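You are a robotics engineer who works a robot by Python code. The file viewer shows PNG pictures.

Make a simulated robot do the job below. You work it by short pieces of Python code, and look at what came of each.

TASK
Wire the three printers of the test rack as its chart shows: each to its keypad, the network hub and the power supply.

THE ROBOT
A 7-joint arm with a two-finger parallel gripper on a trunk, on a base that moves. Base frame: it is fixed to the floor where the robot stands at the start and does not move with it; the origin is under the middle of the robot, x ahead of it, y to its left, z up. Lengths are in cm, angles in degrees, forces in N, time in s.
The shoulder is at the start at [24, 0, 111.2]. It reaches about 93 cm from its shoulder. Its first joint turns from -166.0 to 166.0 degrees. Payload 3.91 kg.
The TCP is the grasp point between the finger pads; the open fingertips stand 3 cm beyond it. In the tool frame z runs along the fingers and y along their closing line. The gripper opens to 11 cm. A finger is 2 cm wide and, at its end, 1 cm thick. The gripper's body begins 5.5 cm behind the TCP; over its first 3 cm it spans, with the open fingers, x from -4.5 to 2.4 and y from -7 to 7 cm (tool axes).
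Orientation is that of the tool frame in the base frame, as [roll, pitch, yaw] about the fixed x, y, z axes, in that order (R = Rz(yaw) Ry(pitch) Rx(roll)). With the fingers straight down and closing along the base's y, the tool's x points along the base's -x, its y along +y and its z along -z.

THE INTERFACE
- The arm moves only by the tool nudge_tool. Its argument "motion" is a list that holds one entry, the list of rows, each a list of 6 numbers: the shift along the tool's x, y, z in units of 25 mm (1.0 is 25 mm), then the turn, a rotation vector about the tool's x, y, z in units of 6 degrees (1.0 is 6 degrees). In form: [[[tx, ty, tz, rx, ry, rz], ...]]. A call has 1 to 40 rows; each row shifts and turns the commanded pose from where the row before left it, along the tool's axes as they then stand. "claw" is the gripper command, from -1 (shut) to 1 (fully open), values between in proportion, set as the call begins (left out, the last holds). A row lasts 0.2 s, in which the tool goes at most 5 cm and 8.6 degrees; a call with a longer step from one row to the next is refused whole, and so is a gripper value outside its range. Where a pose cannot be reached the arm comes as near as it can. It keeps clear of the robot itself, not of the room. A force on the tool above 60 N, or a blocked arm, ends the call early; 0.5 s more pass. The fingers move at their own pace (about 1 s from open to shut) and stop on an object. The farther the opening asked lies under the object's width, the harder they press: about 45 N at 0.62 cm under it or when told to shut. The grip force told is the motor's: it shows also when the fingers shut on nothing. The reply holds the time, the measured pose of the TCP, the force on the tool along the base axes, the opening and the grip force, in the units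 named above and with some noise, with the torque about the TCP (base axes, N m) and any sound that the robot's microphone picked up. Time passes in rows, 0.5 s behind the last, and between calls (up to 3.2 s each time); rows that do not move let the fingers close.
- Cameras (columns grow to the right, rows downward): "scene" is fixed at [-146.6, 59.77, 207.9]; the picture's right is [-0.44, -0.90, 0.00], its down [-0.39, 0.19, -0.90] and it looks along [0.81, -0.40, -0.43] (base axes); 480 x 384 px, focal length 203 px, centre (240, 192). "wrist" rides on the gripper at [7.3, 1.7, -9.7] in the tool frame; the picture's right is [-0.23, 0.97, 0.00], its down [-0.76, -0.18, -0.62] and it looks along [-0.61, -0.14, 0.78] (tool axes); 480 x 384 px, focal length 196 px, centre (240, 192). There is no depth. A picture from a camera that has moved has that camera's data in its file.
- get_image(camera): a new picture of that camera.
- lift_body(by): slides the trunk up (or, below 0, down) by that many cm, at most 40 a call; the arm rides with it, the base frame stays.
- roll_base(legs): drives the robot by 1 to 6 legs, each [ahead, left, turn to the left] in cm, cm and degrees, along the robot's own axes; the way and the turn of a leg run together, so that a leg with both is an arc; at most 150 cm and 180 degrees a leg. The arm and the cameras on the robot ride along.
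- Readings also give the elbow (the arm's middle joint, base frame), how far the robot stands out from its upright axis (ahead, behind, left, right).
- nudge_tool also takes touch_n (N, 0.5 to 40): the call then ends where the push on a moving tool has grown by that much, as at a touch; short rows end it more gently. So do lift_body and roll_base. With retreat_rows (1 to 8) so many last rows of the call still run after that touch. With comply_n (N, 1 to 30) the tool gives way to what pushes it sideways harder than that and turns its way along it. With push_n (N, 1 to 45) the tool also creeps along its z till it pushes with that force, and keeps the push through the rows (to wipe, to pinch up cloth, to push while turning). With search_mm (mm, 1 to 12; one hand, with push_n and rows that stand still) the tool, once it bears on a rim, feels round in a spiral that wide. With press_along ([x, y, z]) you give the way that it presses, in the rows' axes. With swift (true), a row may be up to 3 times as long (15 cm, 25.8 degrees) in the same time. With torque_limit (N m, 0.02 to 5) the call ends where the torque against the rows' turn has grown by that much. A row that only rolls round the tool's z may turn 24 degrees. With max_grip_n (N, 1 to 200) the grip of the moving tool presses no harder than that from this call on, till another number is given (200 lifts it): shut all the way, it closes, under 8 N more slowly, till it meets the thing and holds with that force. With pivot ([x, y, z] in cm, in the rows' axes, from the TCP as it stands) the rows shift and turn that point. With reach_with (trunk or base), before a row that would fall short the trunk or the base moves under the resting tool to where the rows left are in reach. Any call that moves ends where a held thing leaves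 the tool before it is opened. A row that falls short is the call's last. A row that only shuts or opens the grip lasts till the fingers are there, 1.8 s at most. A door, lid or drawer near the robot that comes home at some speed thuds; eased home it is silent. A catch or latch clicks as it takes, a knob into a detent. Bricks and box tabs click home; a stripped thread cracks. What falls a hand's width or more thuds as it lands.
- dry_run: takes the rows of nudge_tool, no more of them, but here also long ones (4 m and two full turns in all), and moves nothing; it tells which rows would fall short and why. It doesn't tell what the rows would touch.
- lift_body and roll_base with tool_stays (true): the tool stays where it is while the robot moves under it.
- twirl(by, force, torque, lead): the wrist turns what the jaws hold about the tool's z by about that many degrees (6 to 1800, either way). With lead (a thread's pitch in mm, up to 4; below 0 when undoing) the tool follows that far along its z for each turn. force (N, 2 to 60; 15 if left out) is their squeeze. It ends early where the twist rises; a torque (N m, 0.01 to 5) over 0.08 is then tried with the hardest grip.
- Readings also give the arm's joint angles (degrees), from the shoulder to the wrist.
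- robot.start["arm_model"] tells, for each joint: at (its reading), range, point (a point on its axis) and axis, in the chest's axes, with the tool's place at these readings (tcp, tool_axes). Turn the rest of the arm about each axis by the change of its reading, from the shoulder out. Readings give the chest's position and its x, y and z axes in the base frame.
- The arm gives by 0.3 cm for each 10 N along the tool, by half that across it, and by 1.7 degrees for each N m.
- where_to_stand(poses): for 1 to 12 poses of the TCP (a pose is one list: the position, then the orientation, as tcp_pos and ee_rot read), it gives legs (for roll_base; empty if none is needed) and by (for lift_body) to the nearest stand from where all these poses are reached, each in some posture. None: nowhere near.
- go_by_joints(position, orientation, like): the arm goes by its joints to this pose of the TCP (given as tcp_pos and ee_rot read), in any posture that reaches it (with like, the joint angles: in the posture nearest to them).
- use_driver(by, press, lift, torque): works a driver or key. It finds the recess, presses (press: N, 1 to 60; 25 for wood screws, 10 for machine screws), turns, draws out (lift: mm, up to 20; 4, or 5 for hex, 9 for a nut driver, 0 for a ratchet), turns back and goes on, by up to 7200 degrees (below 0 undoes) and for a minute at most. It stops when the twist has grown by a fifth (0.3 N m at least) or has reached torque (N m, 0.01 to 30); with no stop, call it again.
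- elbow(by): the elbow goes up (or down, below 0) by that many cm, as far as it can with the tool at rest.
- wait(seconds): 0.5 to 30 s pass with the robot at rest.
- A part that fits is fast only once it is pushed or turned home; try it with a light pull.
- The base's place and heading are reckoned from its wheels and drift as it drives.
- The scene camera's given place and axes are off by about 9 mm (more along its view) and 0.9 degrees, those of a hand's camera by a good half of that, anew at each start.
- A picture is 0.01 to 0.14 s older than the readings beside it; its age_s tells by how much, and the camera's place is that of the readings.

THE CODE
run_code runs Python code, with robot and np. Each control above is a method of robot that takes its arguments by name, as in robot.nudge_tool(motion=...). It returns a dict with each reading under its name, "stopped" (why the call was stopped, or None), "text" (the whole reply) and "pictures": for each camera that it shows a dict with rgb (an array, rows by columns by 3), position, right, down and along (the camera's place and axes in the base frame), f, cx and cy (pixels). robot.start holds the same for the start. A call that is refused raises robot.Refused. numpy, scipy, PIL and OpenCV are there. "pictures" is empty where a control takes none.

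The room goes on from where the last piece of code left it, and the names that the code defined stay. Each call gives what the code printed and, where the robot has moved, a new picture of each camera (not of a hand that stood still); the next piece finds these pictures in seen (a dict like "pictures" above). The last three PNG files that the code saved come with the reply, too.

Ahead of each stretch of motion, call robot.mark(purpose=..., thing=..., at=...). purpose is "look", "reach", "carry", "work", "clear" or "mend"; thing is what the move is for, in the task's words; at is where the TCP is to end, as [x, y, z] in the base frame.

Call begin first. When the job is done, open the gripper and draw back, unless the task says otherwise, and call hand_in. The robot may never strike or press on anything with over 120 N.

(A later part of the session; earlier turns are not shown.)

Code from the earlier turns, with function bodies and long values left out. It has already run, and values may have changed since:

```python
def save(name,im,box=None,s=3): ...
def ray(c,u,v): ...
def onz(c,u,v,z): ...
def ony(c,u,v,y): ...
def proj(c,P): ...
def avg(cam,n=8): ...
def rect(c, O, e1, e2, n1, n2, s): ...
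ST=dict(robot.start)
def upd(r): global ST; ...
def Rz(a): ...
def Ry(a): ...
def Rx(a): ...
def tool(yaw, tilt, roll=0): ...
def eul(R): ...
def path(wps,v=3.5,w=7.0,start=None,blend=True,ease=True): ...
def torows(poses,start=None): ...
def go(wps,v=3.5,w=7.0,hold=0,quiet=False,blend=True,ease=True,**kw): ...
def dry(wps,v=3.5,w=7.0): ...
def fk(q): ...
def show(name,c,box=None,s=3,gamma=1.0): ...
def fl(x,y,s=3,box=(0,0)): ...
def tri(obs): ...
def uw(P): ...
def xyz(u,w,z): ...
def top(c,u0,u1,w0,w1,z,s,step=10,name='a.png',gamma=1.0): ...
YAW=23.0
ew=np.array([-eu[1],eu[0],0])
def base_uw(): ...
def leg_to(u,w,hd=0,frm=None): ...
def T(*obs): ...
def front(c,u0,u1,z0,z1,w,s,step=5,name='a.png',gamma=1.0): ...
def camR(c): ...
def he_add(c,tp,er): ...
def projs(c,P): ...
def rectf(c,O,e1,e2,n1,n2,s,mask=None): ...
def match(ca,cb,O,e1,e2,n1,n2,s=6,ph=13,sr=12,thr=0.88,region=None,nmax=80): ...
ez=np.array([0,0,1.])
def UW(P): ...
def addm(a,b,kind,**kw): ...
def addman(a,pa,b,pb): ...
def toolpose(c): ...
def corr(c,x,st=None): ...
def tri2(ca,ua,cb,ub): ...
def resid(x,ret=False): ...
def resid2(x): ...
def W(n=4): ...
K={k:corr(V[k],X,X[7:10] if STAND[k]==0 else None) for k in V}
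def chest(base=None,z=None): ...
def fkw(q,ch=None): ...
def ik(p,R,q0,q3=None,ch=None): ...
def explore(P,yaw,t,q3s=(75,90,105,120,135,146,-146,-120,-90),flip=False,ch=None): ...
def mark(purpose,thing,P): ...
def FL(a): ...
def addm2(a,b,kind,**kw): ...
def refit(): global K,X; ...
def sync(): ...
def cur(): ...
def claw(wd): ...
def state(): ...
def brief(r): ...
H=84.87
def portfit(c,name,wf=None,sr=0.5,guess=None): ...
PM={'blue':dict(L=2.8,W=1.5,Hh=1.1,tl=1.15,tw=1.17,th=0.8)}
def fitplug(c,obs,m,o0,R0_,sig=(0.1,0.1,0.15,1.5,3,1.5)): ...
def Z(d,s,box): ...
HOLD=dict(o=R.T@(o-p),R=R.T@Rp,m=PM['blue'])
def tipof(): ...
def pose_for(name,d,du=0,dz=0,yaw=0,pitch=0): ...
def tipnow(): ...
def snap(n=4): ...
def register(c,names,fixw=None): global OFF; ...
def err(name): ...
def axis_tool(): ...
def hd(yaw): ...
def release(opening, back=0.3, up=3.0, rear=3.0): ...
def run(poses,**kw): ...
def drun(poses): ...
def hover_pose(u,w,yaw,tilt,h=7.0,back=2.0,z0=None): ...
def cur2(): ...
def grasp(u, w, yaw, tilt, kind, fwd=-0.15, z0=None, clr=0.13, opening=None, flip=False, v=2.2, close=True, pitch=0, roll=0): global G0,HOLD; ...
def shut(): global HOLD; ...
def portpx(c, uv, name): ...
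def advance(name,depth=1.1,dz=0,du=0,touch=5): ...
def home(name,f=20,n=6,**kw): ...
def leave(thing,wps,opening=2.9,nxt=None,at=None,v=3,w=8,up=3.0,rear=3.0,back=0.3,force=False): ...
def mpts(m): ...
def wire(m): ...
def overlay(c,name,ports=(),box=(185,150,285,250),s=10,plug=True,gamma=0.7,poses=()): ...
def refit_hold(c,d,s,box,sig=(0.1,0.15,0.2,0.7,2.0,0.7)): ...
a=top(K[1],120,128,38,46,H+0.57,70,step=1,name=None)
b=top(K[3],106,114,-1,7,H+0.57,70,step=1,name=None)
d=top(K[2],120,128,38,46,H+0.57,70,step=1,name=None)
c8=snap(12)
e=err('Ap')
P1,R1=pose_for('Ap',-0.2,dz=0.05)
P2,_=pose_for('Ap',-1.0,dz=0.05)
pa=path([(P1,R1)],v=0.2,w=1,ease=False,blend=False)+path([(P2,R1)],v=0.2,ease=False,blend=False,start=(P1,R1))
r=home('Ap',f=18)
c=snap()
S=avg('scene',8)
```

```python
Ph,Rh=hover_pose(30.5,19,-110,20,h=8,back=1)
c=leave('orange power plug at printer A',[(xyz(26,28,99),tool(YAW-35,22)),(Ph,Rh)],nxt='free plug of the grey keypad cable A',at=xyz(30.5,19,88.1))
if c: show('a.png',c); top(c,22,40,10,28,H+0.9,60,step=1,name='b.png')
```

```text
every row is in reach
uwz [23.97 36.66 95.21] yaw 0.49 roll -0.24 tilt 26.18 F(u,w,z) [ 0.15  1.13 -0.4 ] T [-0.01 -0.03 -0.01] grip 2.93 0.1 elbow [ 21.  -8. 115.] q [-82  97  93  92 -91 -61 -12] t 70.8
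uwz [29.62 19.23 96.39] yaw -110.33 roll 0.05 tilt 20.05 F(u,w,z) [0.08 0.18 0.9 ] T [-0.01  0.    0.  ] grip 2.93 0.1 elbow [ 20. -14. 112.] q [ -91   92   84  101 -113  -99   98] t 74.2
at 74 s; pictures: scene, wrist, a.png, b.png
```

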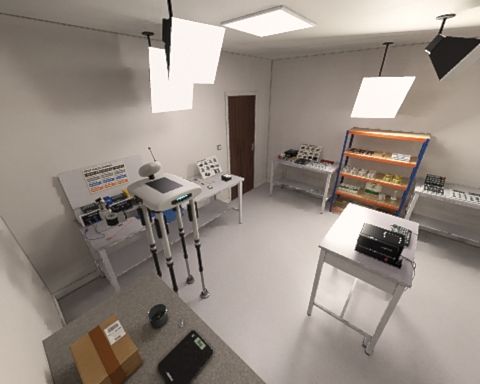

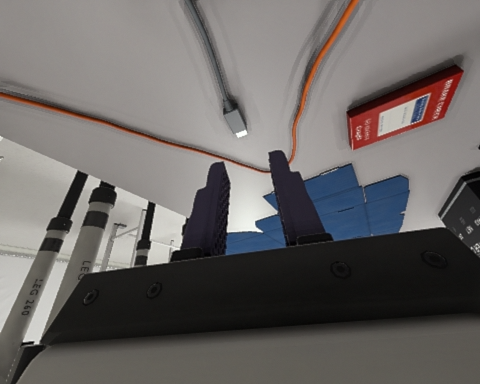

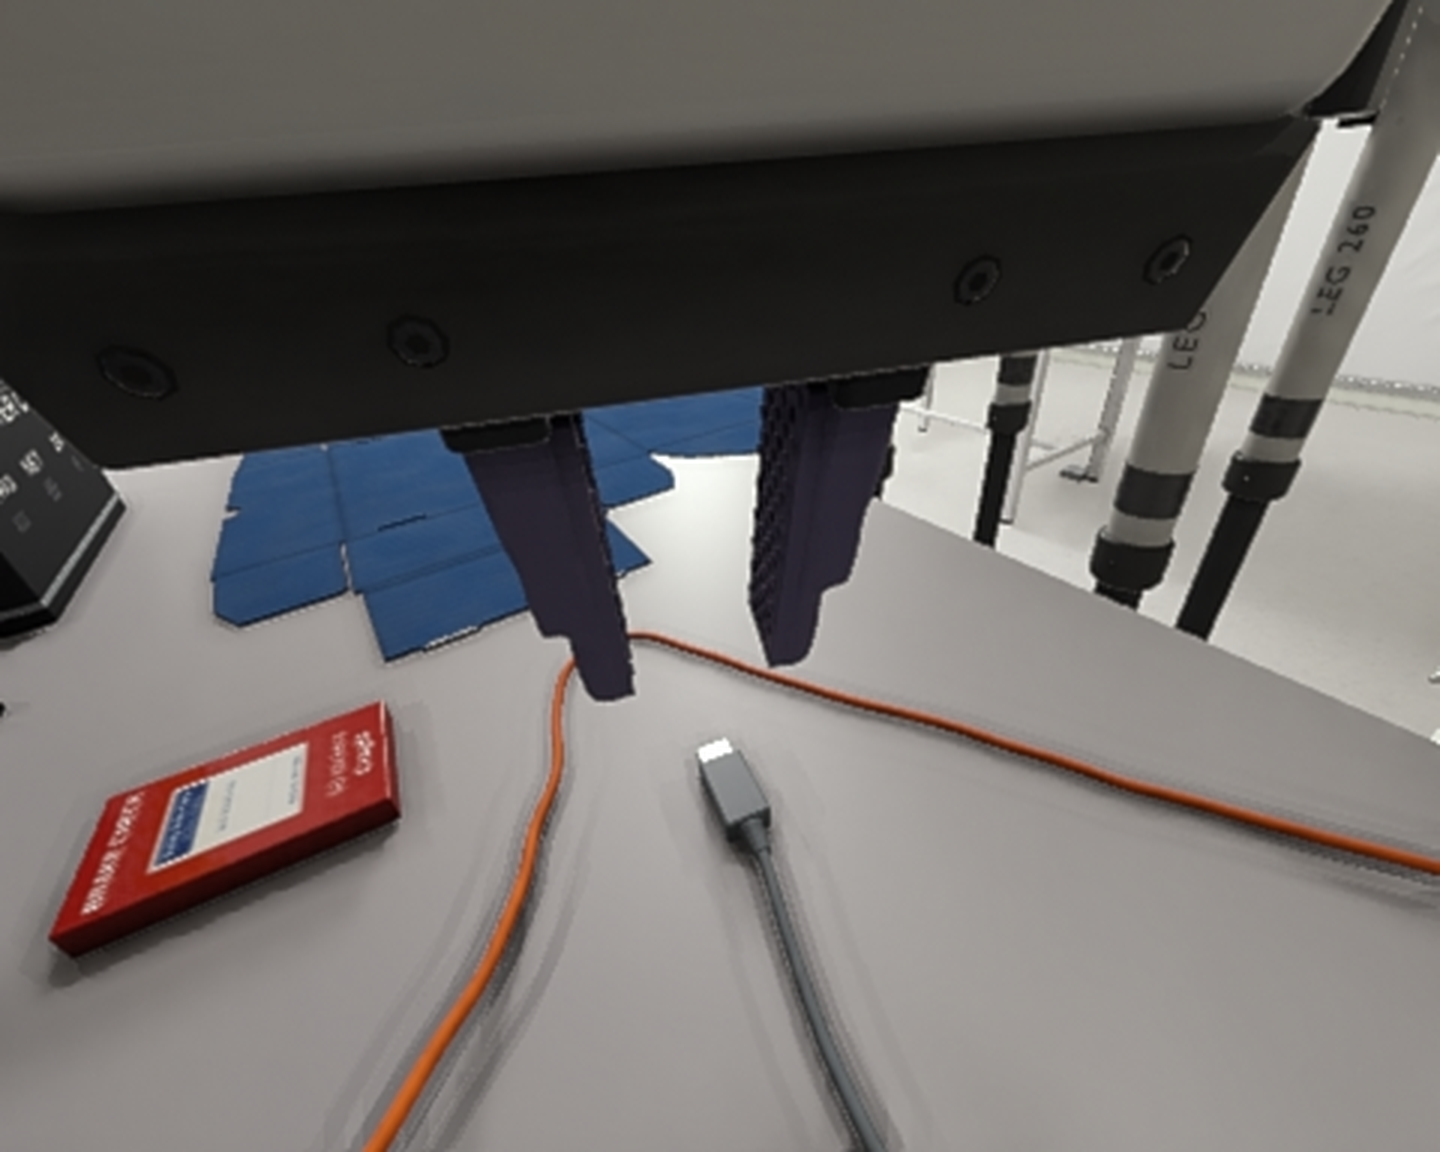

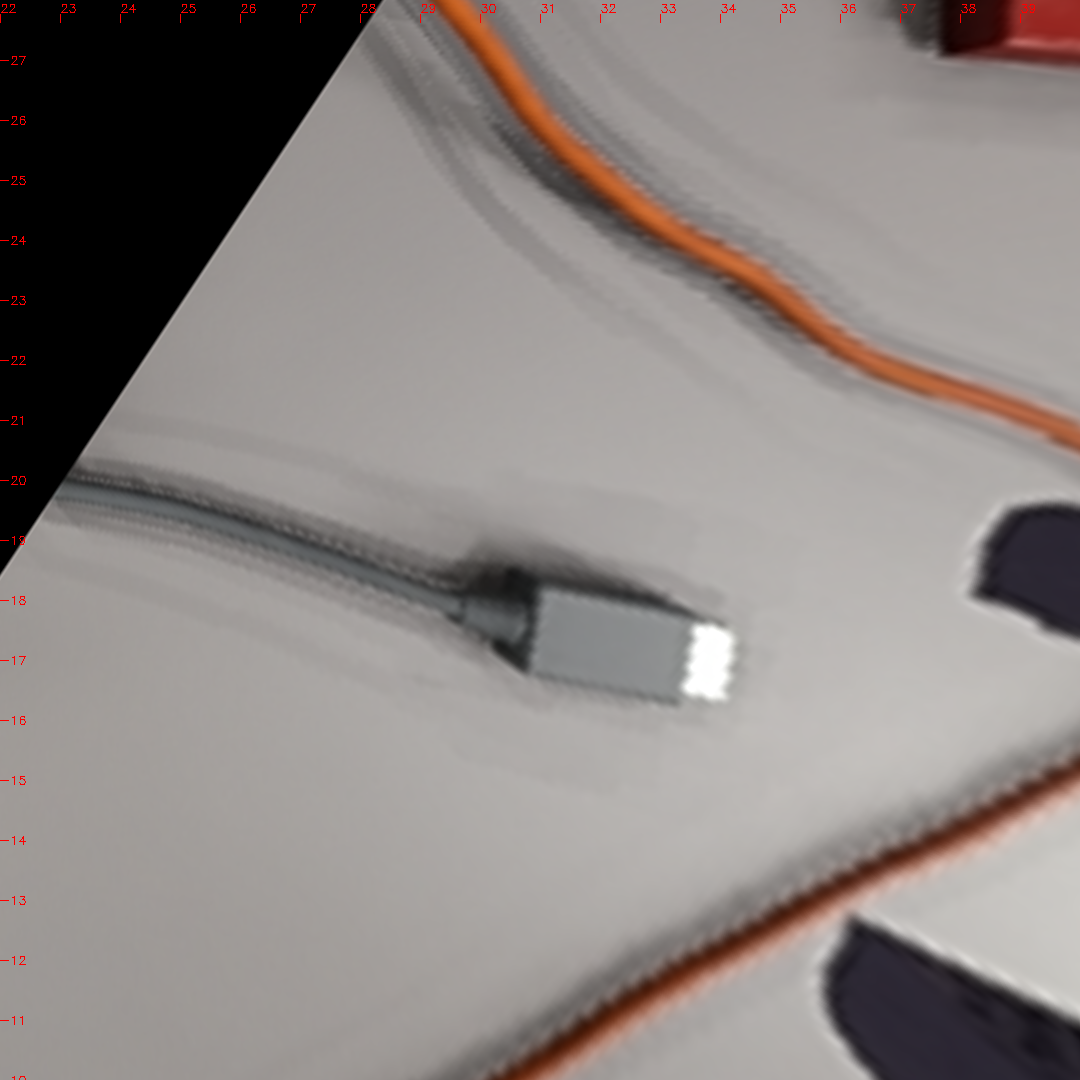

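```python
mark('reach','free plug of the grey keypad cable A',xyz(31.1,17.5,88.2))
c=grasp(30.9,17.52,-100.5,20,'grey',fwd=0.2,clr=0.18)
overlay(c,'a.png',box=(195,175,275,255),s=13)
```

```text
uwz [31.27 17.72 88.17] yaw -100.08 roll -0.06 tilt 20.18 F(u,w,z) [ 0.54 -0.01  1.5 ] T [-0.01 -0.02 -0.01] grip 2.94 0.1 elbow [ 20. -17. 108.] q [ -95   85   92  108 -105  -89   88] t 75.5
uwz [31.24 17.68 88.17] yaw -100.06 roll -0.07 tilt 20.10 F(u,w,z) [-0.71 -0.9   3.8 ] T [-0.04  0.04 -0.02] grip 1.48 44.9 elbow [ 20. -17. 108.] q [ -96   85   92  108 -105  -89   88] t 76.3
   > mean force: [-0.46, -0.07, 3.63]
hold [ 1.27 -0.21  2.57]
at 76 s; pictures: scene, wrist, a.png
```

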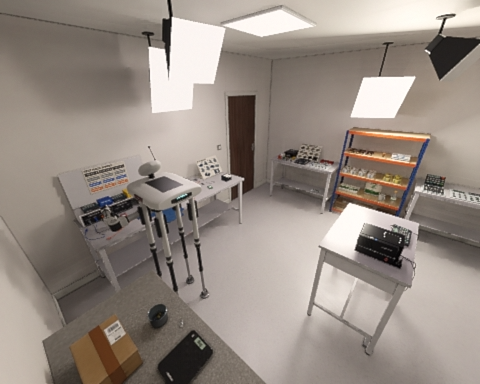

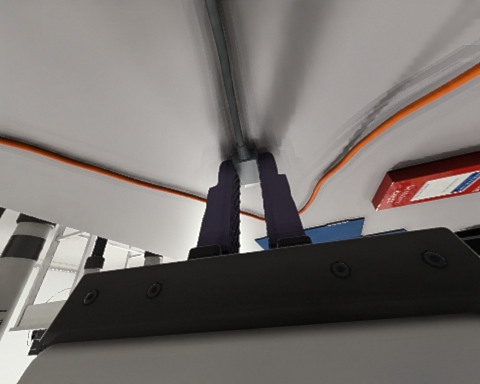

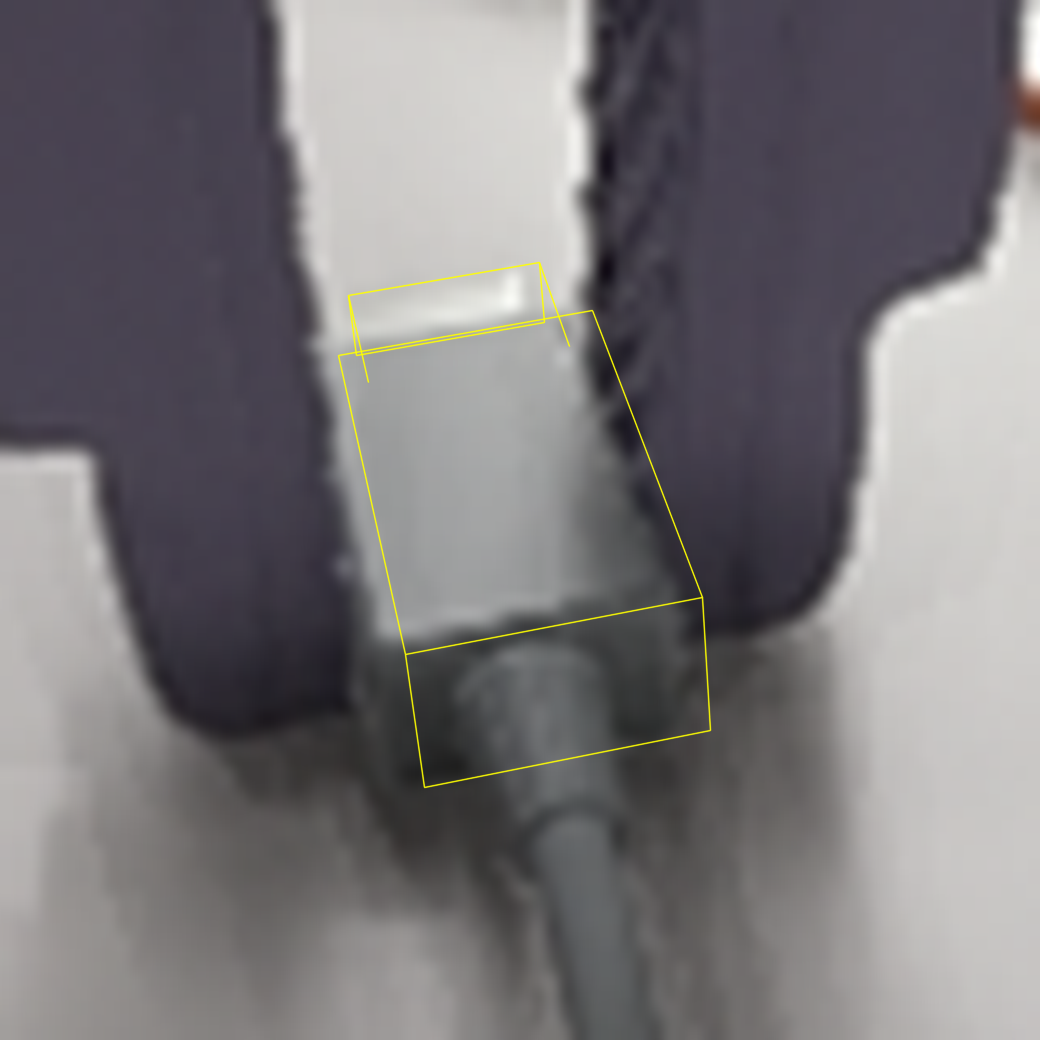

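```python
def center_hold():
    o=HOLD['o'].copy(); o[1]=-0.04; f=HOLD['R'][:,0].copy(); f[1]=0; f/=np.linalg.norm(f)
    l=np.array([0,np.sign(HOLD['R'][1,1]),0.]); HOLD.update(o=o,R=np.array([f,l,np.cross(f,l)]).T)
center_hold()
refit_hold(c,dict(TRL=(375,645),TRR=(675,588),TFR=(568,312),TFL=(320,352)),13,(195,175),sig=(0.1,0.05,0.15,0.5,1.0,0.5))
OFF=np.array([-0.08,-0.05,0.05])
p,R=cur(); P1,R1=pose_for('KA',2.2)
pa=path([(p+3.5*ez,R),(xyz(28,20,99),tool(YAW-60,20)),(xyz(22,29,104),tool(YAW-10,20)),(P1-1.2*ew,R1),(P1,R1)],v=2.8,w=8)
if drun(pa):
    mark('carry','grey keypad plug to keypad A',pose_for('KA',-1.0)[0])
    r=run(pa); c=snap(); 
    for n in('KA','N1','N2','N3','KB','Bk'): print(n,portfit(c,n))
    print(err('KA')); overlay(c,'a.png',['KA']); show('b.png',c)
```

```text
fit d(f,l,v,roll,pitch-down,yaw) [ 0.03 -0.04  0.05  0.09  0.59 -0.31] res px [-0.2 -0.2  0.  -0.1  0.   0.3  0.5 -0.1]
hold [ 1.22 -0.08  2.54] tilt for level plug 20.7 side -0.3
every row is in reach
uwz [ 20.12  36.33 103.01] yaw 0.12 roll -0.12 tilt 21.06 F(u,w,z) [-0.66  0.5   0.4 ] T [-0.01  0.    0.01] grip 1.48 45.3 elbow [ 23.  -7. 120.] q [ -79  104   90   80 -104  -72   -2] t 80.2
KA [ 20.2  100.28   0.62]
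N1 [ 28.32 100.48   0.96]
N2 [ 32.13 100.49   0.96]
N3 [ 35.94 100.49   0.96]
KB [ 48.1  100.29   0.82]
Bk [40.14 89.98  0.91]
[ 0.2  -2.4  -0.04]
at 80 s; pictures: scene, wrist, a.png, b.png
```

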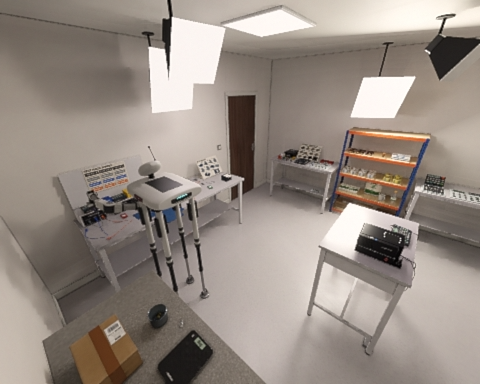

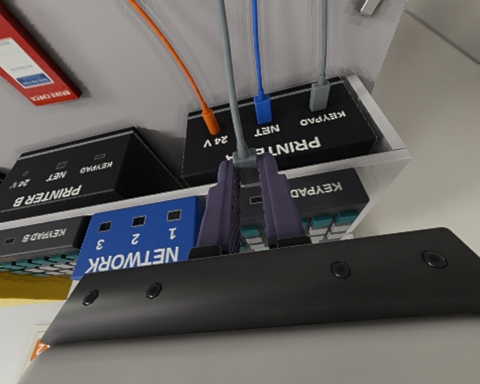

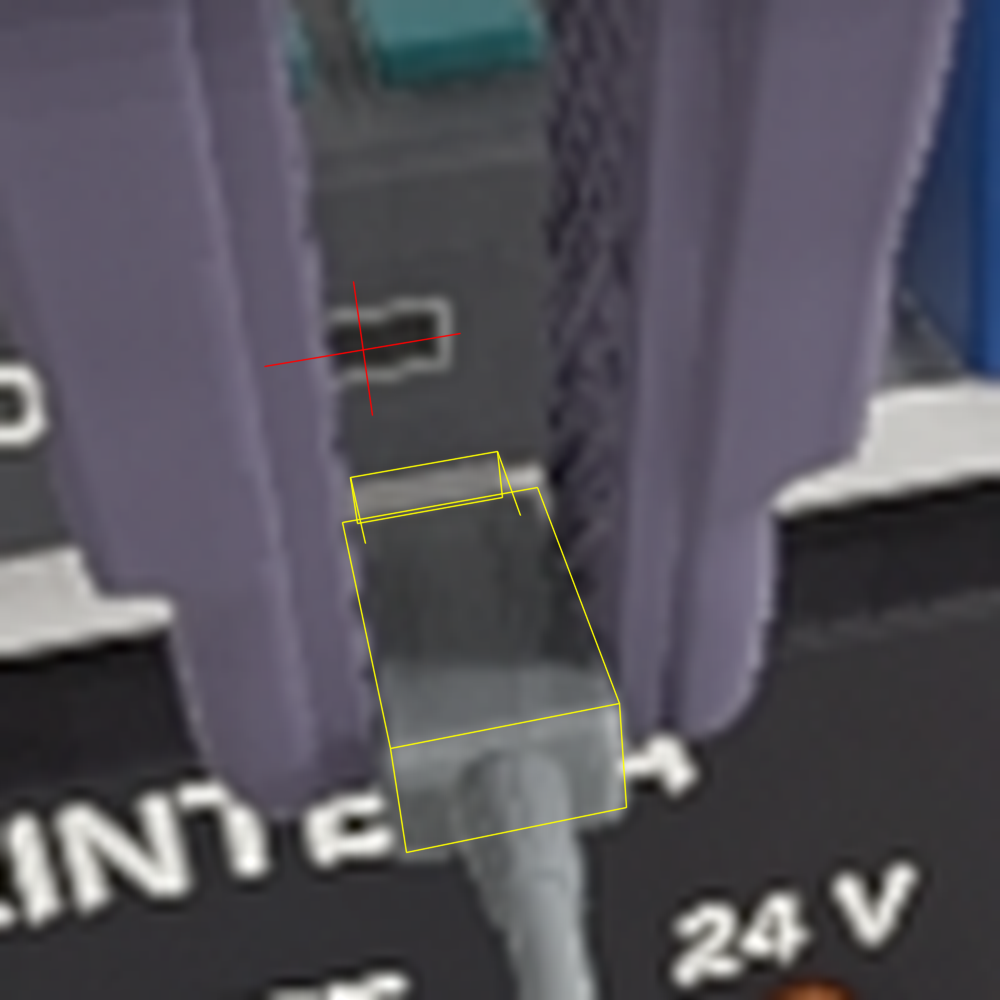

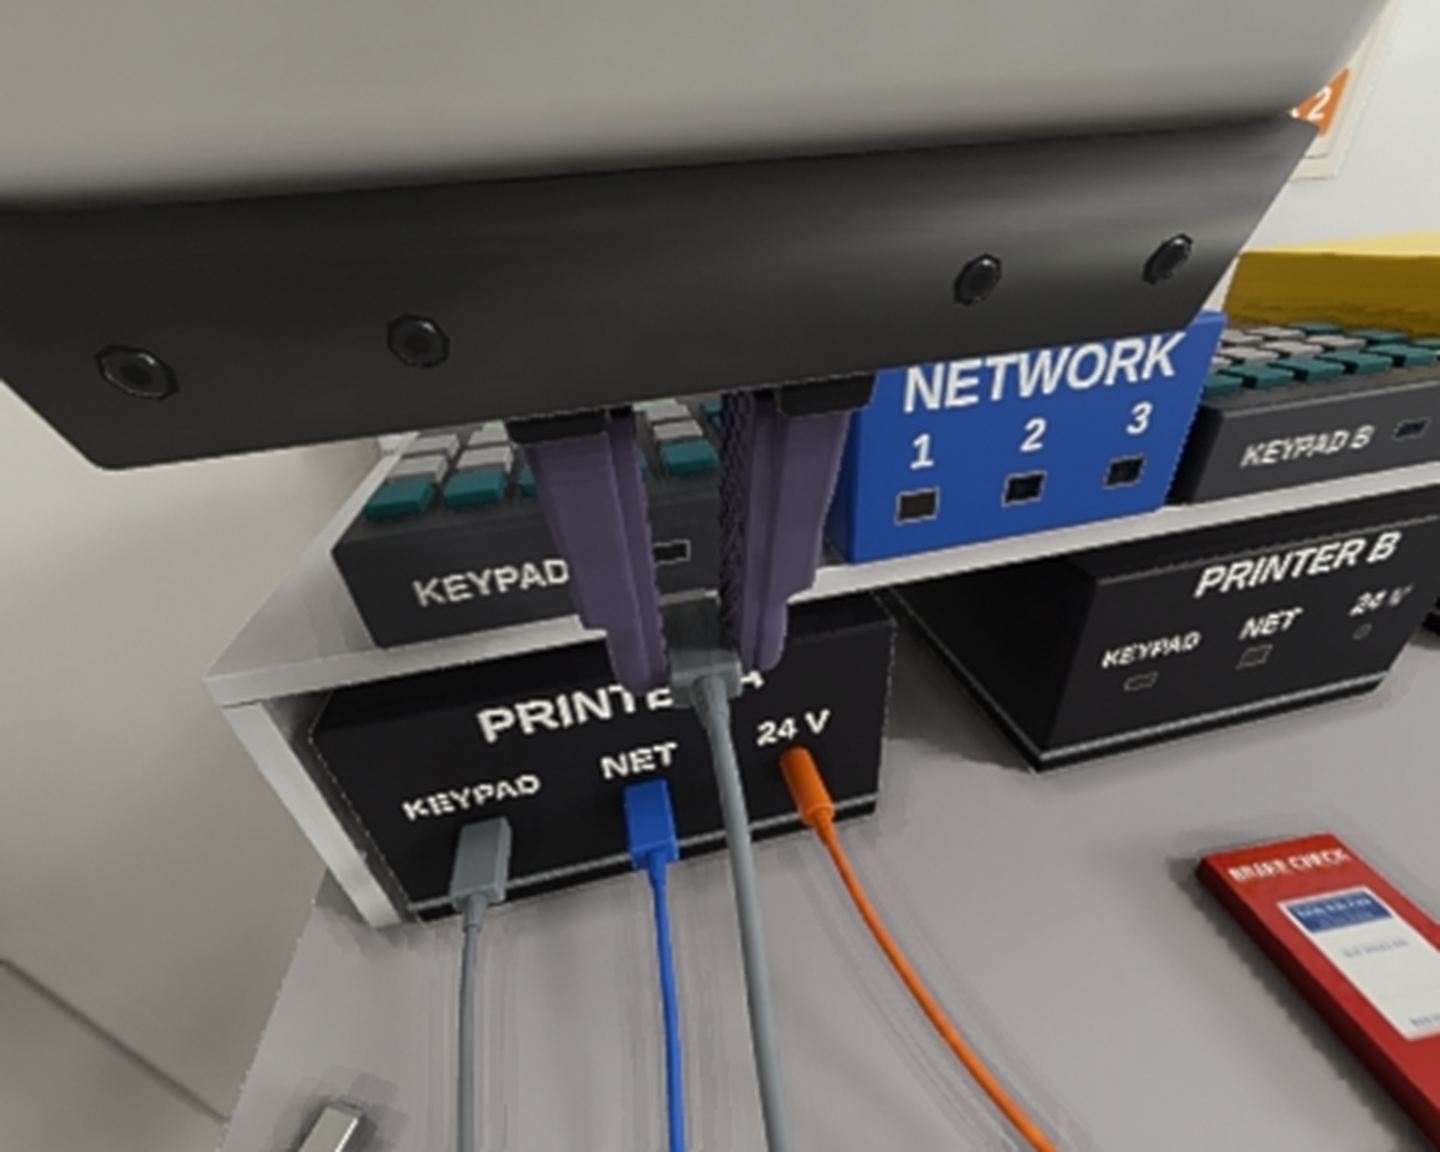

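```python
refit_hold(c,dict(BRL=(402,859),BRR=(625,815),TRR=(620,708),tTR=(497,457)),10,(185,150),sig=(0.1,0.05,0.15,0.5,1.0,0.5))
register(c,['N1','N2','N3','KB','Bk']); print(err('KA'))
def insert(name,thing,dz=0,du=0,f=18):
    mark('work',thing,pose_for(name,-HOLD['m']['tl'])[0])
    r=advance(name,dz=dz,du=du); e=err(name)
    if e[1]>0.22: r=home(name,f=f)
    return snap()
c=insert('KA','grey keypad plug into keypad A',dz=-0.02)
register(c,['N1','N2','N3']); print(err('KA')); overlay(c,'a.png',['KA'])
S=avg('scene',8); top(S,-5,60,-6,44,H+0.5,18,step=5,name='b.png');
```

```text
fit d(f,l,v,roll,pitch-down,yaw) [-0.03  0.01 -0.03  0.06  0.12 -0.03] res px [-0.3  0.1 -0.   0.1  0.2 -0.2  0.   0. ]
hold [ 1.26 -0.07  2.55] tilt for level plug 20.8 side -0.3
OFF [0.05 0.02 0.06] res px [-0.2  0.1 -0.   0.   0.1 -0.  -0.1  0.   0.2 -0.2] ['N1', 'N2', 'N3', 'KB', 'Bk']
[ 0.06 -2.5  -0.08]
uwz [ 19.7   38.93 102.94] yaw 0.15 roll -0.11 tilt 20.53 F(u,w,z) [ 0.16 -1.15 -0.5 ] T [-0.07 -0.01  0.01] grip 1.48 44.6 elbow [ 24.  -4. 120.] q [ -74  104   91   74 -104  -72    0] t 82.7
stopped in row 10: the force on the tool [] err [-0.36  0.07 -0.19]
OFF [-0.08  0.03  0.01] res px [-0.   0.   0.1  0.  -0.  -0. ] ['N1', 'N2', 'N3']
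[-0.24  0.06 -0.14]
at 83 s; pictures: scene, wrist, a.png, b.png
```

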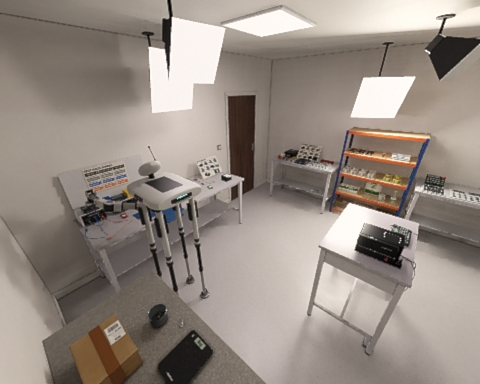

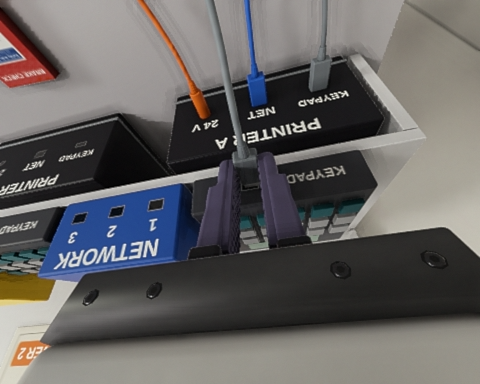

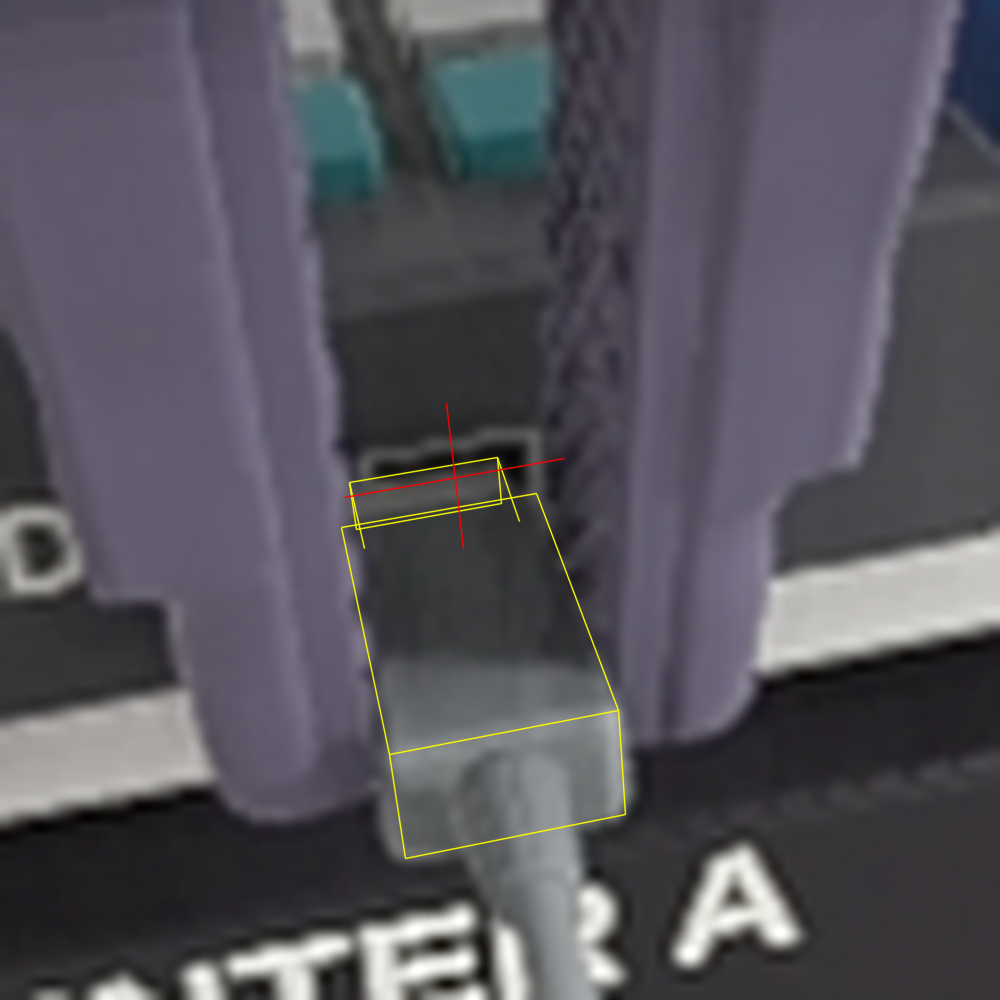

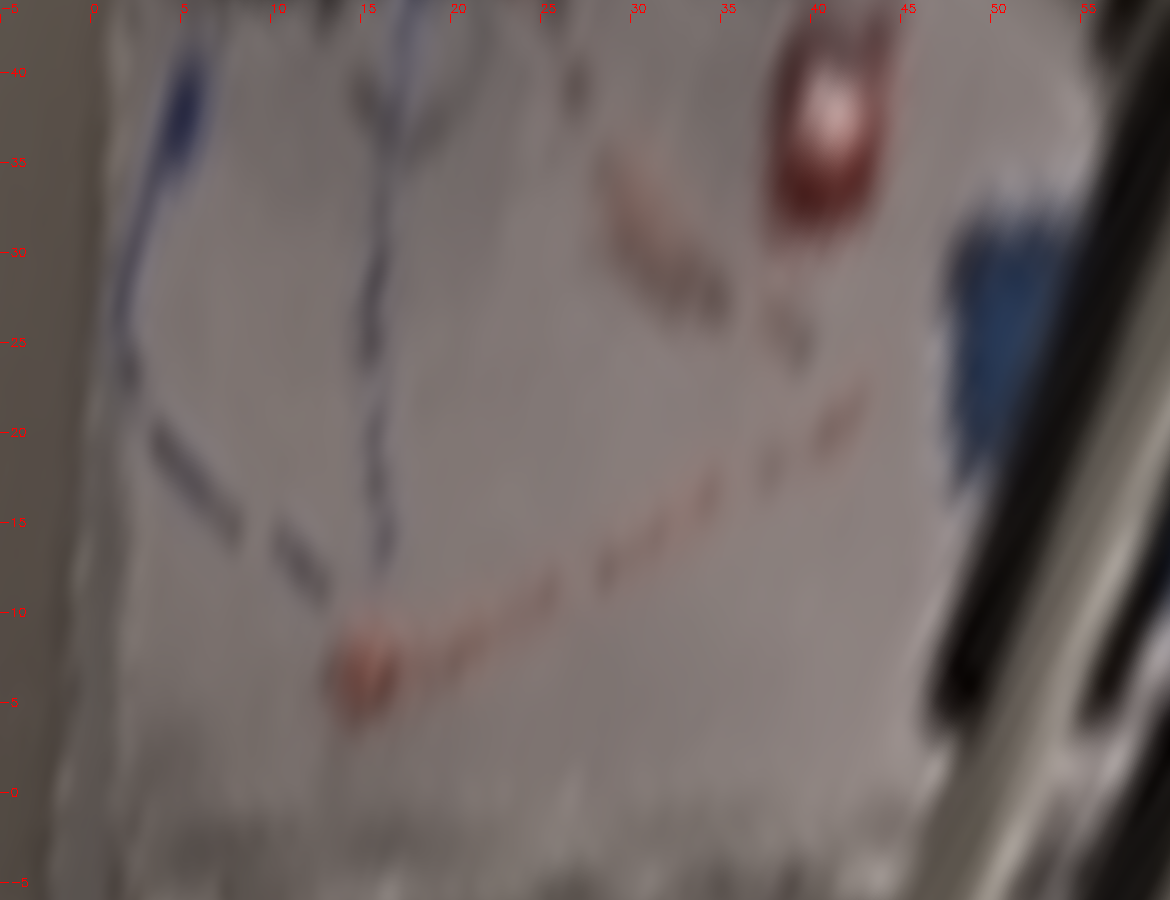

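```python
def reaim(name,dz=0,du=0,back=0.15,touch=5):
    P1,R1=pose_for(name,back,dz=dz,du=du); P2,_=pose_for(name,-1.1,dz=dz,du=du)
    pa=[(P1,R1)]+path([(P2,R1)],v=0.25,ease=False,blend=False,start=(P1,R1))
    r=upd(robot.nudge_tool(motion=[torows(pa)],touch_n=touch)); state(); print(r['stopped'] and r['stopped'][:40], [l for l in r['text'].split('\n') if 'heard' in l],'err',err(name)); return r
r=reaim('KA',dz=-0.02)
if err('KA')[1]>0.25: home('KA',f=18)
c=snap(); register(c,['N1','N2','N3']); print(err('KA')); overlay(c,'a.png',['KA'])
```

```text
uwz [ 20.01  38.92 102.99] yaw 0.55 roll -0.13 tilt 20.53 F(u,w,z) [-0.17 -0.91 -1.7 ] T [-0.04 -0.   -0.03] grip 1.48 45.2 elbow [ 24.  -4. 120.] q [ -74  104   91   74 -104  -72   -1] t 83.9
stopped in row 4: the force on the tool  [] err [ 0.05  0.06 -0.09]
OFF [-0.02 -0.02  0.01] res px [-0. -0. -0.  0.  0.  0.] ['N1', 'N2', 'N3']
[-0.02  0.1  -0.1 ]
at 84 s; pictures: scene, wrist, a.png
```

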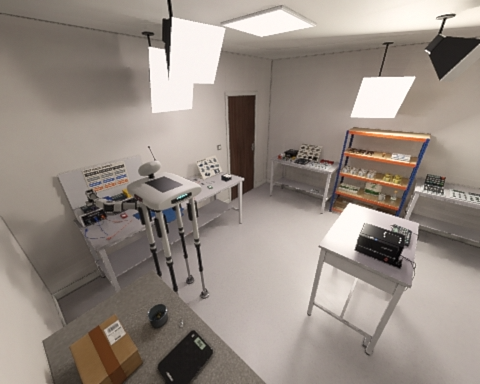

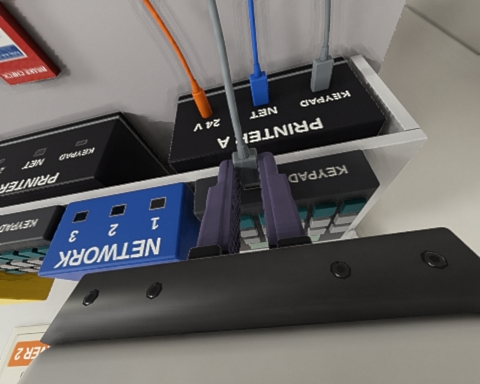

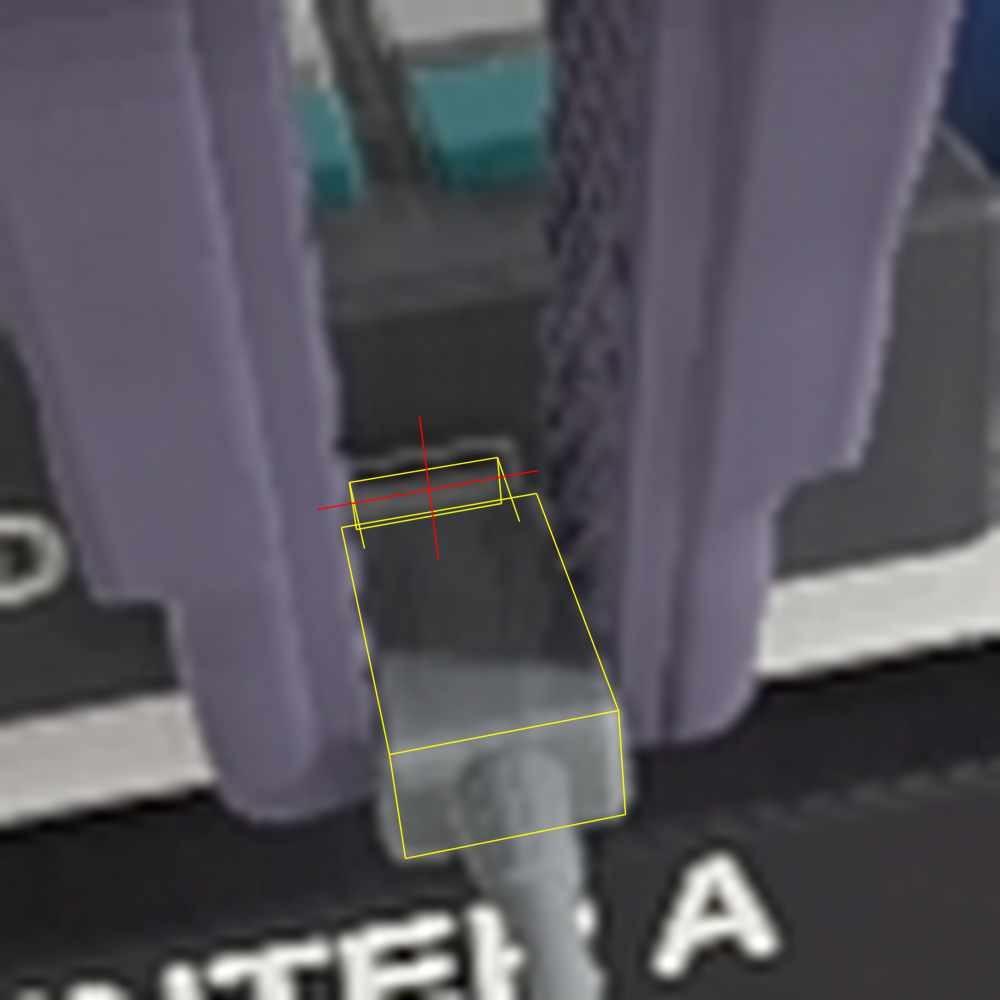

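```python
r=home('KA',f=18,n=4,search_mm=2.5)
c=snap(); register(c,['N1','N2','N3']); print(err('KA')); overlay(c,'a.png',['KA'])
```

```text
uwz [ 19.98  39.82 103.12] yaw 0.47 roll -0.41 tilt 16.99 F(u,w,z) [-1.07 -6.61  0.6 ] T [-0.09  0.03 -0.03] grip 1.48 44.7 elbow [ 24.  -2. 119.] q [ -70  104   91   68 -104  -77    1] t 88.0
   STOPPED stopped in row 4: it sank and bears again, or is held from two sides; the commanded pose is now the measured one
   > mean force: [-7.26, -3.28, -1.14]
   > the tool went since the first touch: [0.76, 0.37, 0.17]
   > heard: snap
   > stopped in row 4: it sank and bears again, or is held from two sides; the commanded pose is now the measured one
err [-0.02  0.82 -0.17]
OFF [-0.03 -0.17 -0.01] res px [-0.1  0.1  0.1 -0.   0.  -0. ] ['N1', 'N2', 'N3']
[-0.    0.97 -0.14]
at 88 s; pictures: scene, wrist, a.png
```

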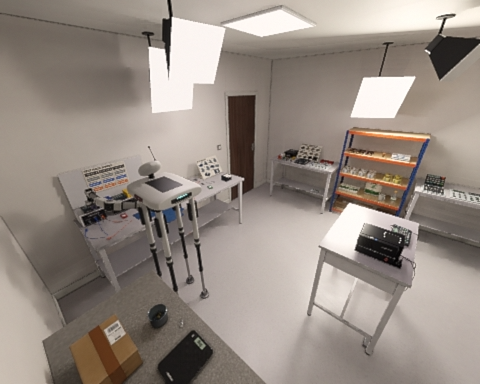

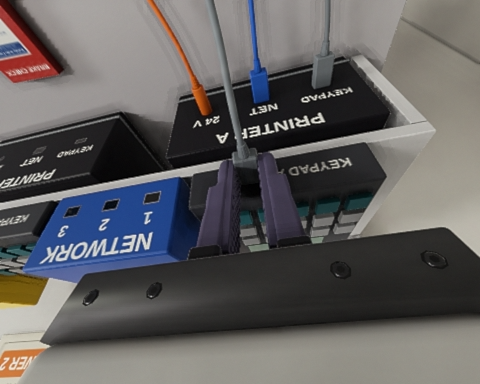

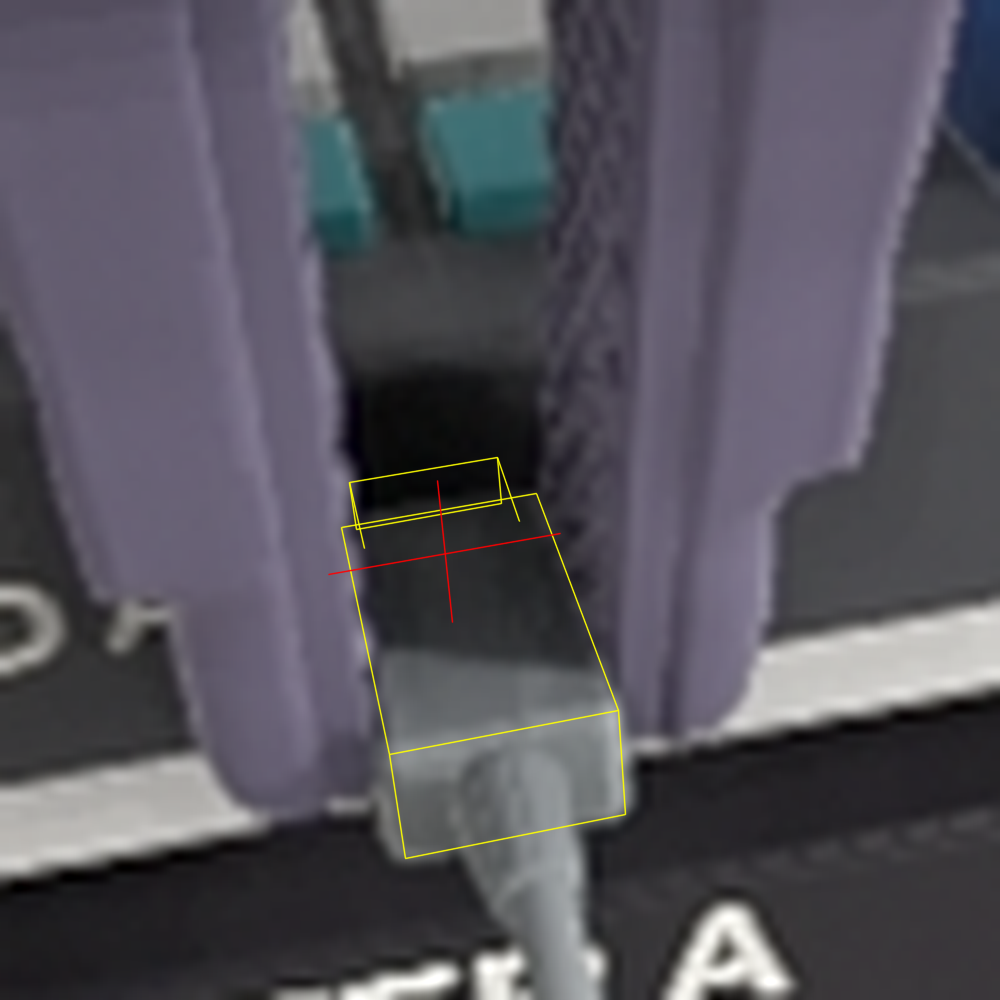

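```python
Ph,Rh=hover_pose(5.6,32.6,-26,20,h=8,back=1.5)
c=leave('grey keypad plug at keypad A',[(xyz(14,33,108),tool(YAW-8,20)),(xyz(5.5,31,103),tool(YAW-22,20)),(Ph,Rh)],nxt='free plug of the blue network cable A',at=xyz(5.6,32.6,88.2),back=0.1,up=3.5,rear=2)
if c: show('a.png',c); top(c,-2,14,26,42,H+1.1,65,step=1,name='b.png')
```

```text
every row is in reach
uwz [ 19.24  37.68 106.31] yaw 0.06 roll -0.27 tilt 17.12 F(u,w,z) [ 0.63 -0.05 -0.9 ] T [-0.    0.02 -0.02] grip 3.0 0.1 elbow [ 24.  -4. 121.] q [ -73  106   88   70 -105  -80    2] t 89.5
uwz [ 4.79 31.19 96.05] yaw -26.08 roll -0.05 tilt 20.07 F(u,w,z) [0.06 0.41 0.4 ] T [-0.02  0.03  0.  ] grip 3.0 0.1 elbow [ 22.  -5. 113.] q [ -76   92   86   47 -105  -83   55] t 91.8
at 92 s; pictures: scene, wrist, a.png, b.png
```

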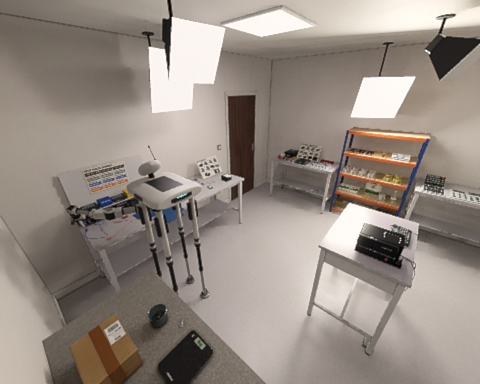

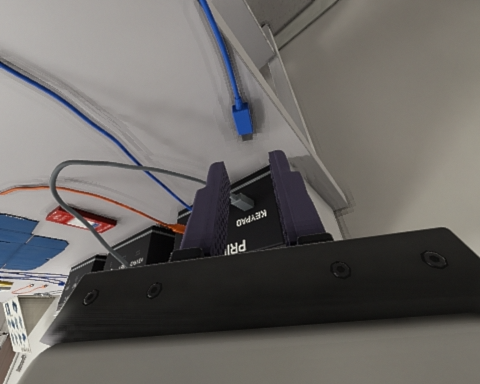

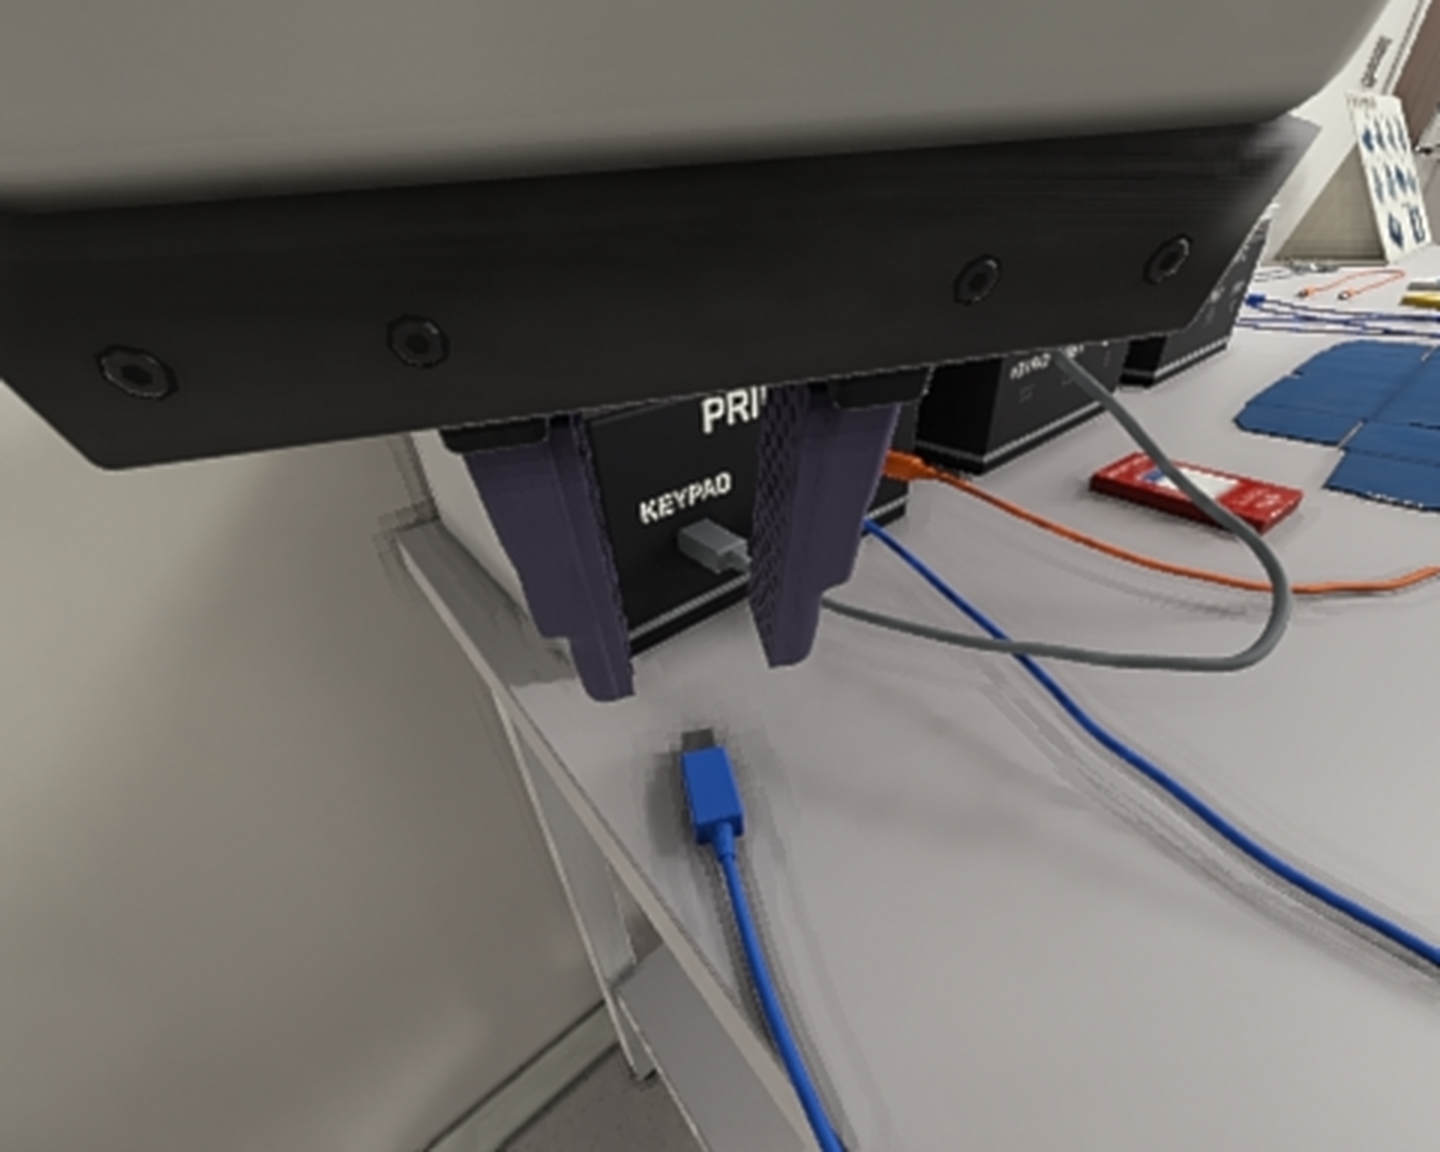

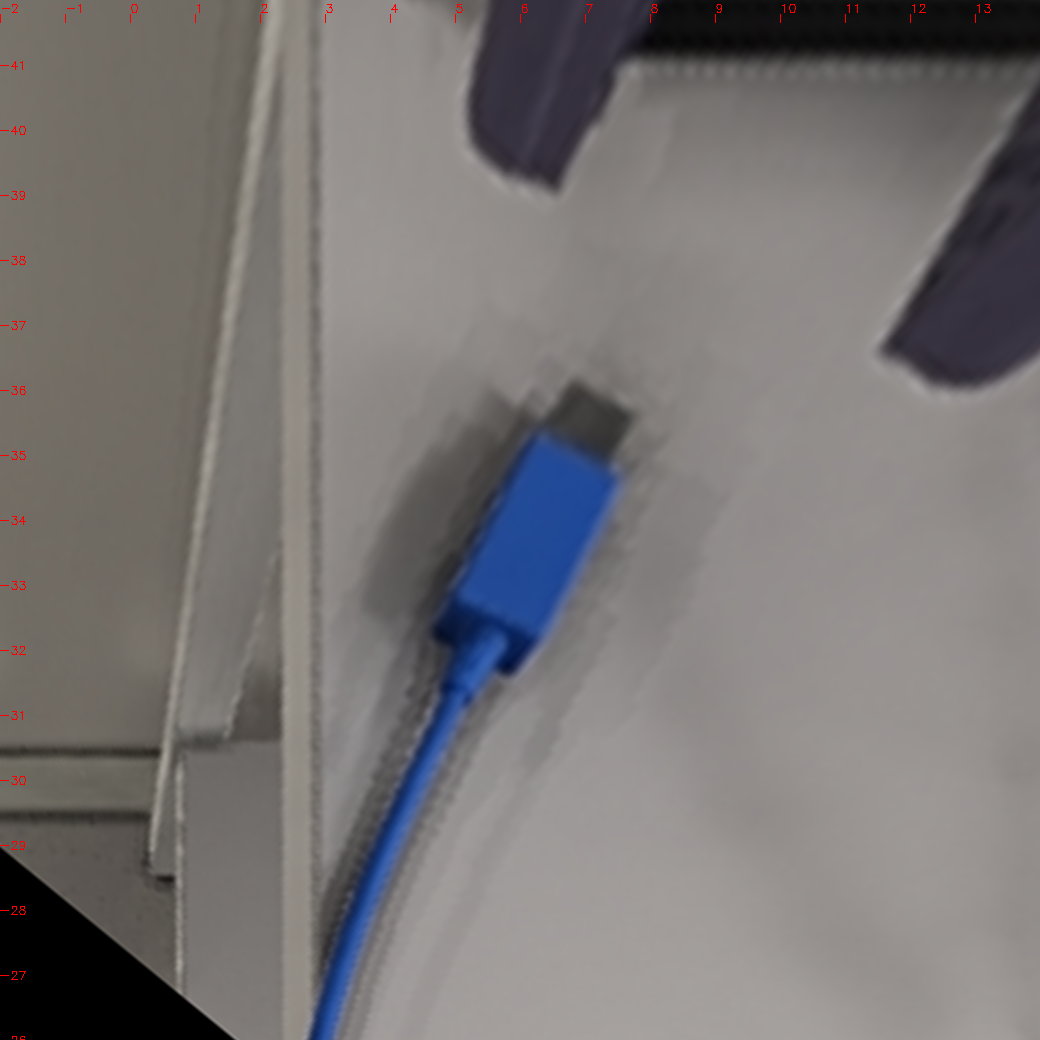

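```python
mark('reach','free plug of the blue network cable A',xyz(5.7,32.7,88.3))
c=grasp(5.62,32.55,-26.5,20,'blue',fwd=0.2,clr=0.27); center_hold()
overlay(c,'c.png',box=(195,175,275,255),s=10)
if 1.35<ST['grip_width']<1.6:
    p,R=cur(); P1,R1=pose_for('N2',2.2)
    pa=path([(p+3.5*ez,R),(xyz(6.5,31,101),tool(YAW-22,20)),(xyz(13,30,108),tool(YAW-18,20)),(xyz(27,30,108),tool(YAW-5,20)),(P1-2*ew+0.3*ez,R1),(P1,R1)],v=3,w=8)
    if drun(pa):
        mark('carry','blue network plug to NETWORK 2',pose_for('N2',-1.0)[0])
        r=run(pa); c=snap(); register(c,['N1','KB','Bk','Bn']); print(err('N2')); overlay(c,'a.png',['N2','N3']); show('b.png',c)
```

```text
uwz [ 5.95 32.91 88.31] yaw -26.40 roll -0.18 tilt 20.12 F(u,w,z) [-0.16 -0.37 -0.2 ] T [ 0.01 -0.    0.02] grip 3.0 0.1 elbow [ 22.  -4. 109.] q [ -74   87   90   46 -105  -77   56] t 93.4
uwz [ 5.94 32.92 88.33] yaw -26.40 roll -0.18 tilt 20.14 F(u,w,z) [0.04 0.09 0.3 ] T [ 0.05 -0.    0.  ] grip 1.48 44.9 elbow [ 22.  -4. 109.] q [ -74   87   90   46 -105  -77   56] t 94.1
   > mean force: [-0.14, 0.29, -0.2]
hold [1.45 0.13 2.57]
every row is in reach
uwz [ 31.84  36.37 103.38] yaw 0.00 roll 0.41 tilt 20.21 F(u,w,z) [-0.08 -0.18 -0.8 ] T [0.04 0.01 0.01] grip 1.48 45.3 elbow [ 23.  -6. 122.] q [ -77  108   89   95 -101  -70  -20] t 98.1
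OFF [-0.13 -0.1   0.05] res px [-0.   0.   0.   0.1 -0.  -0.1  0.1 -0.1] ['N1', 'KB', 'Bk', 'Bn']
[-0.11 -2.46 -0.  ]
at 98 s; pictures: scene, wrist, c.png, a.png, b.png
```

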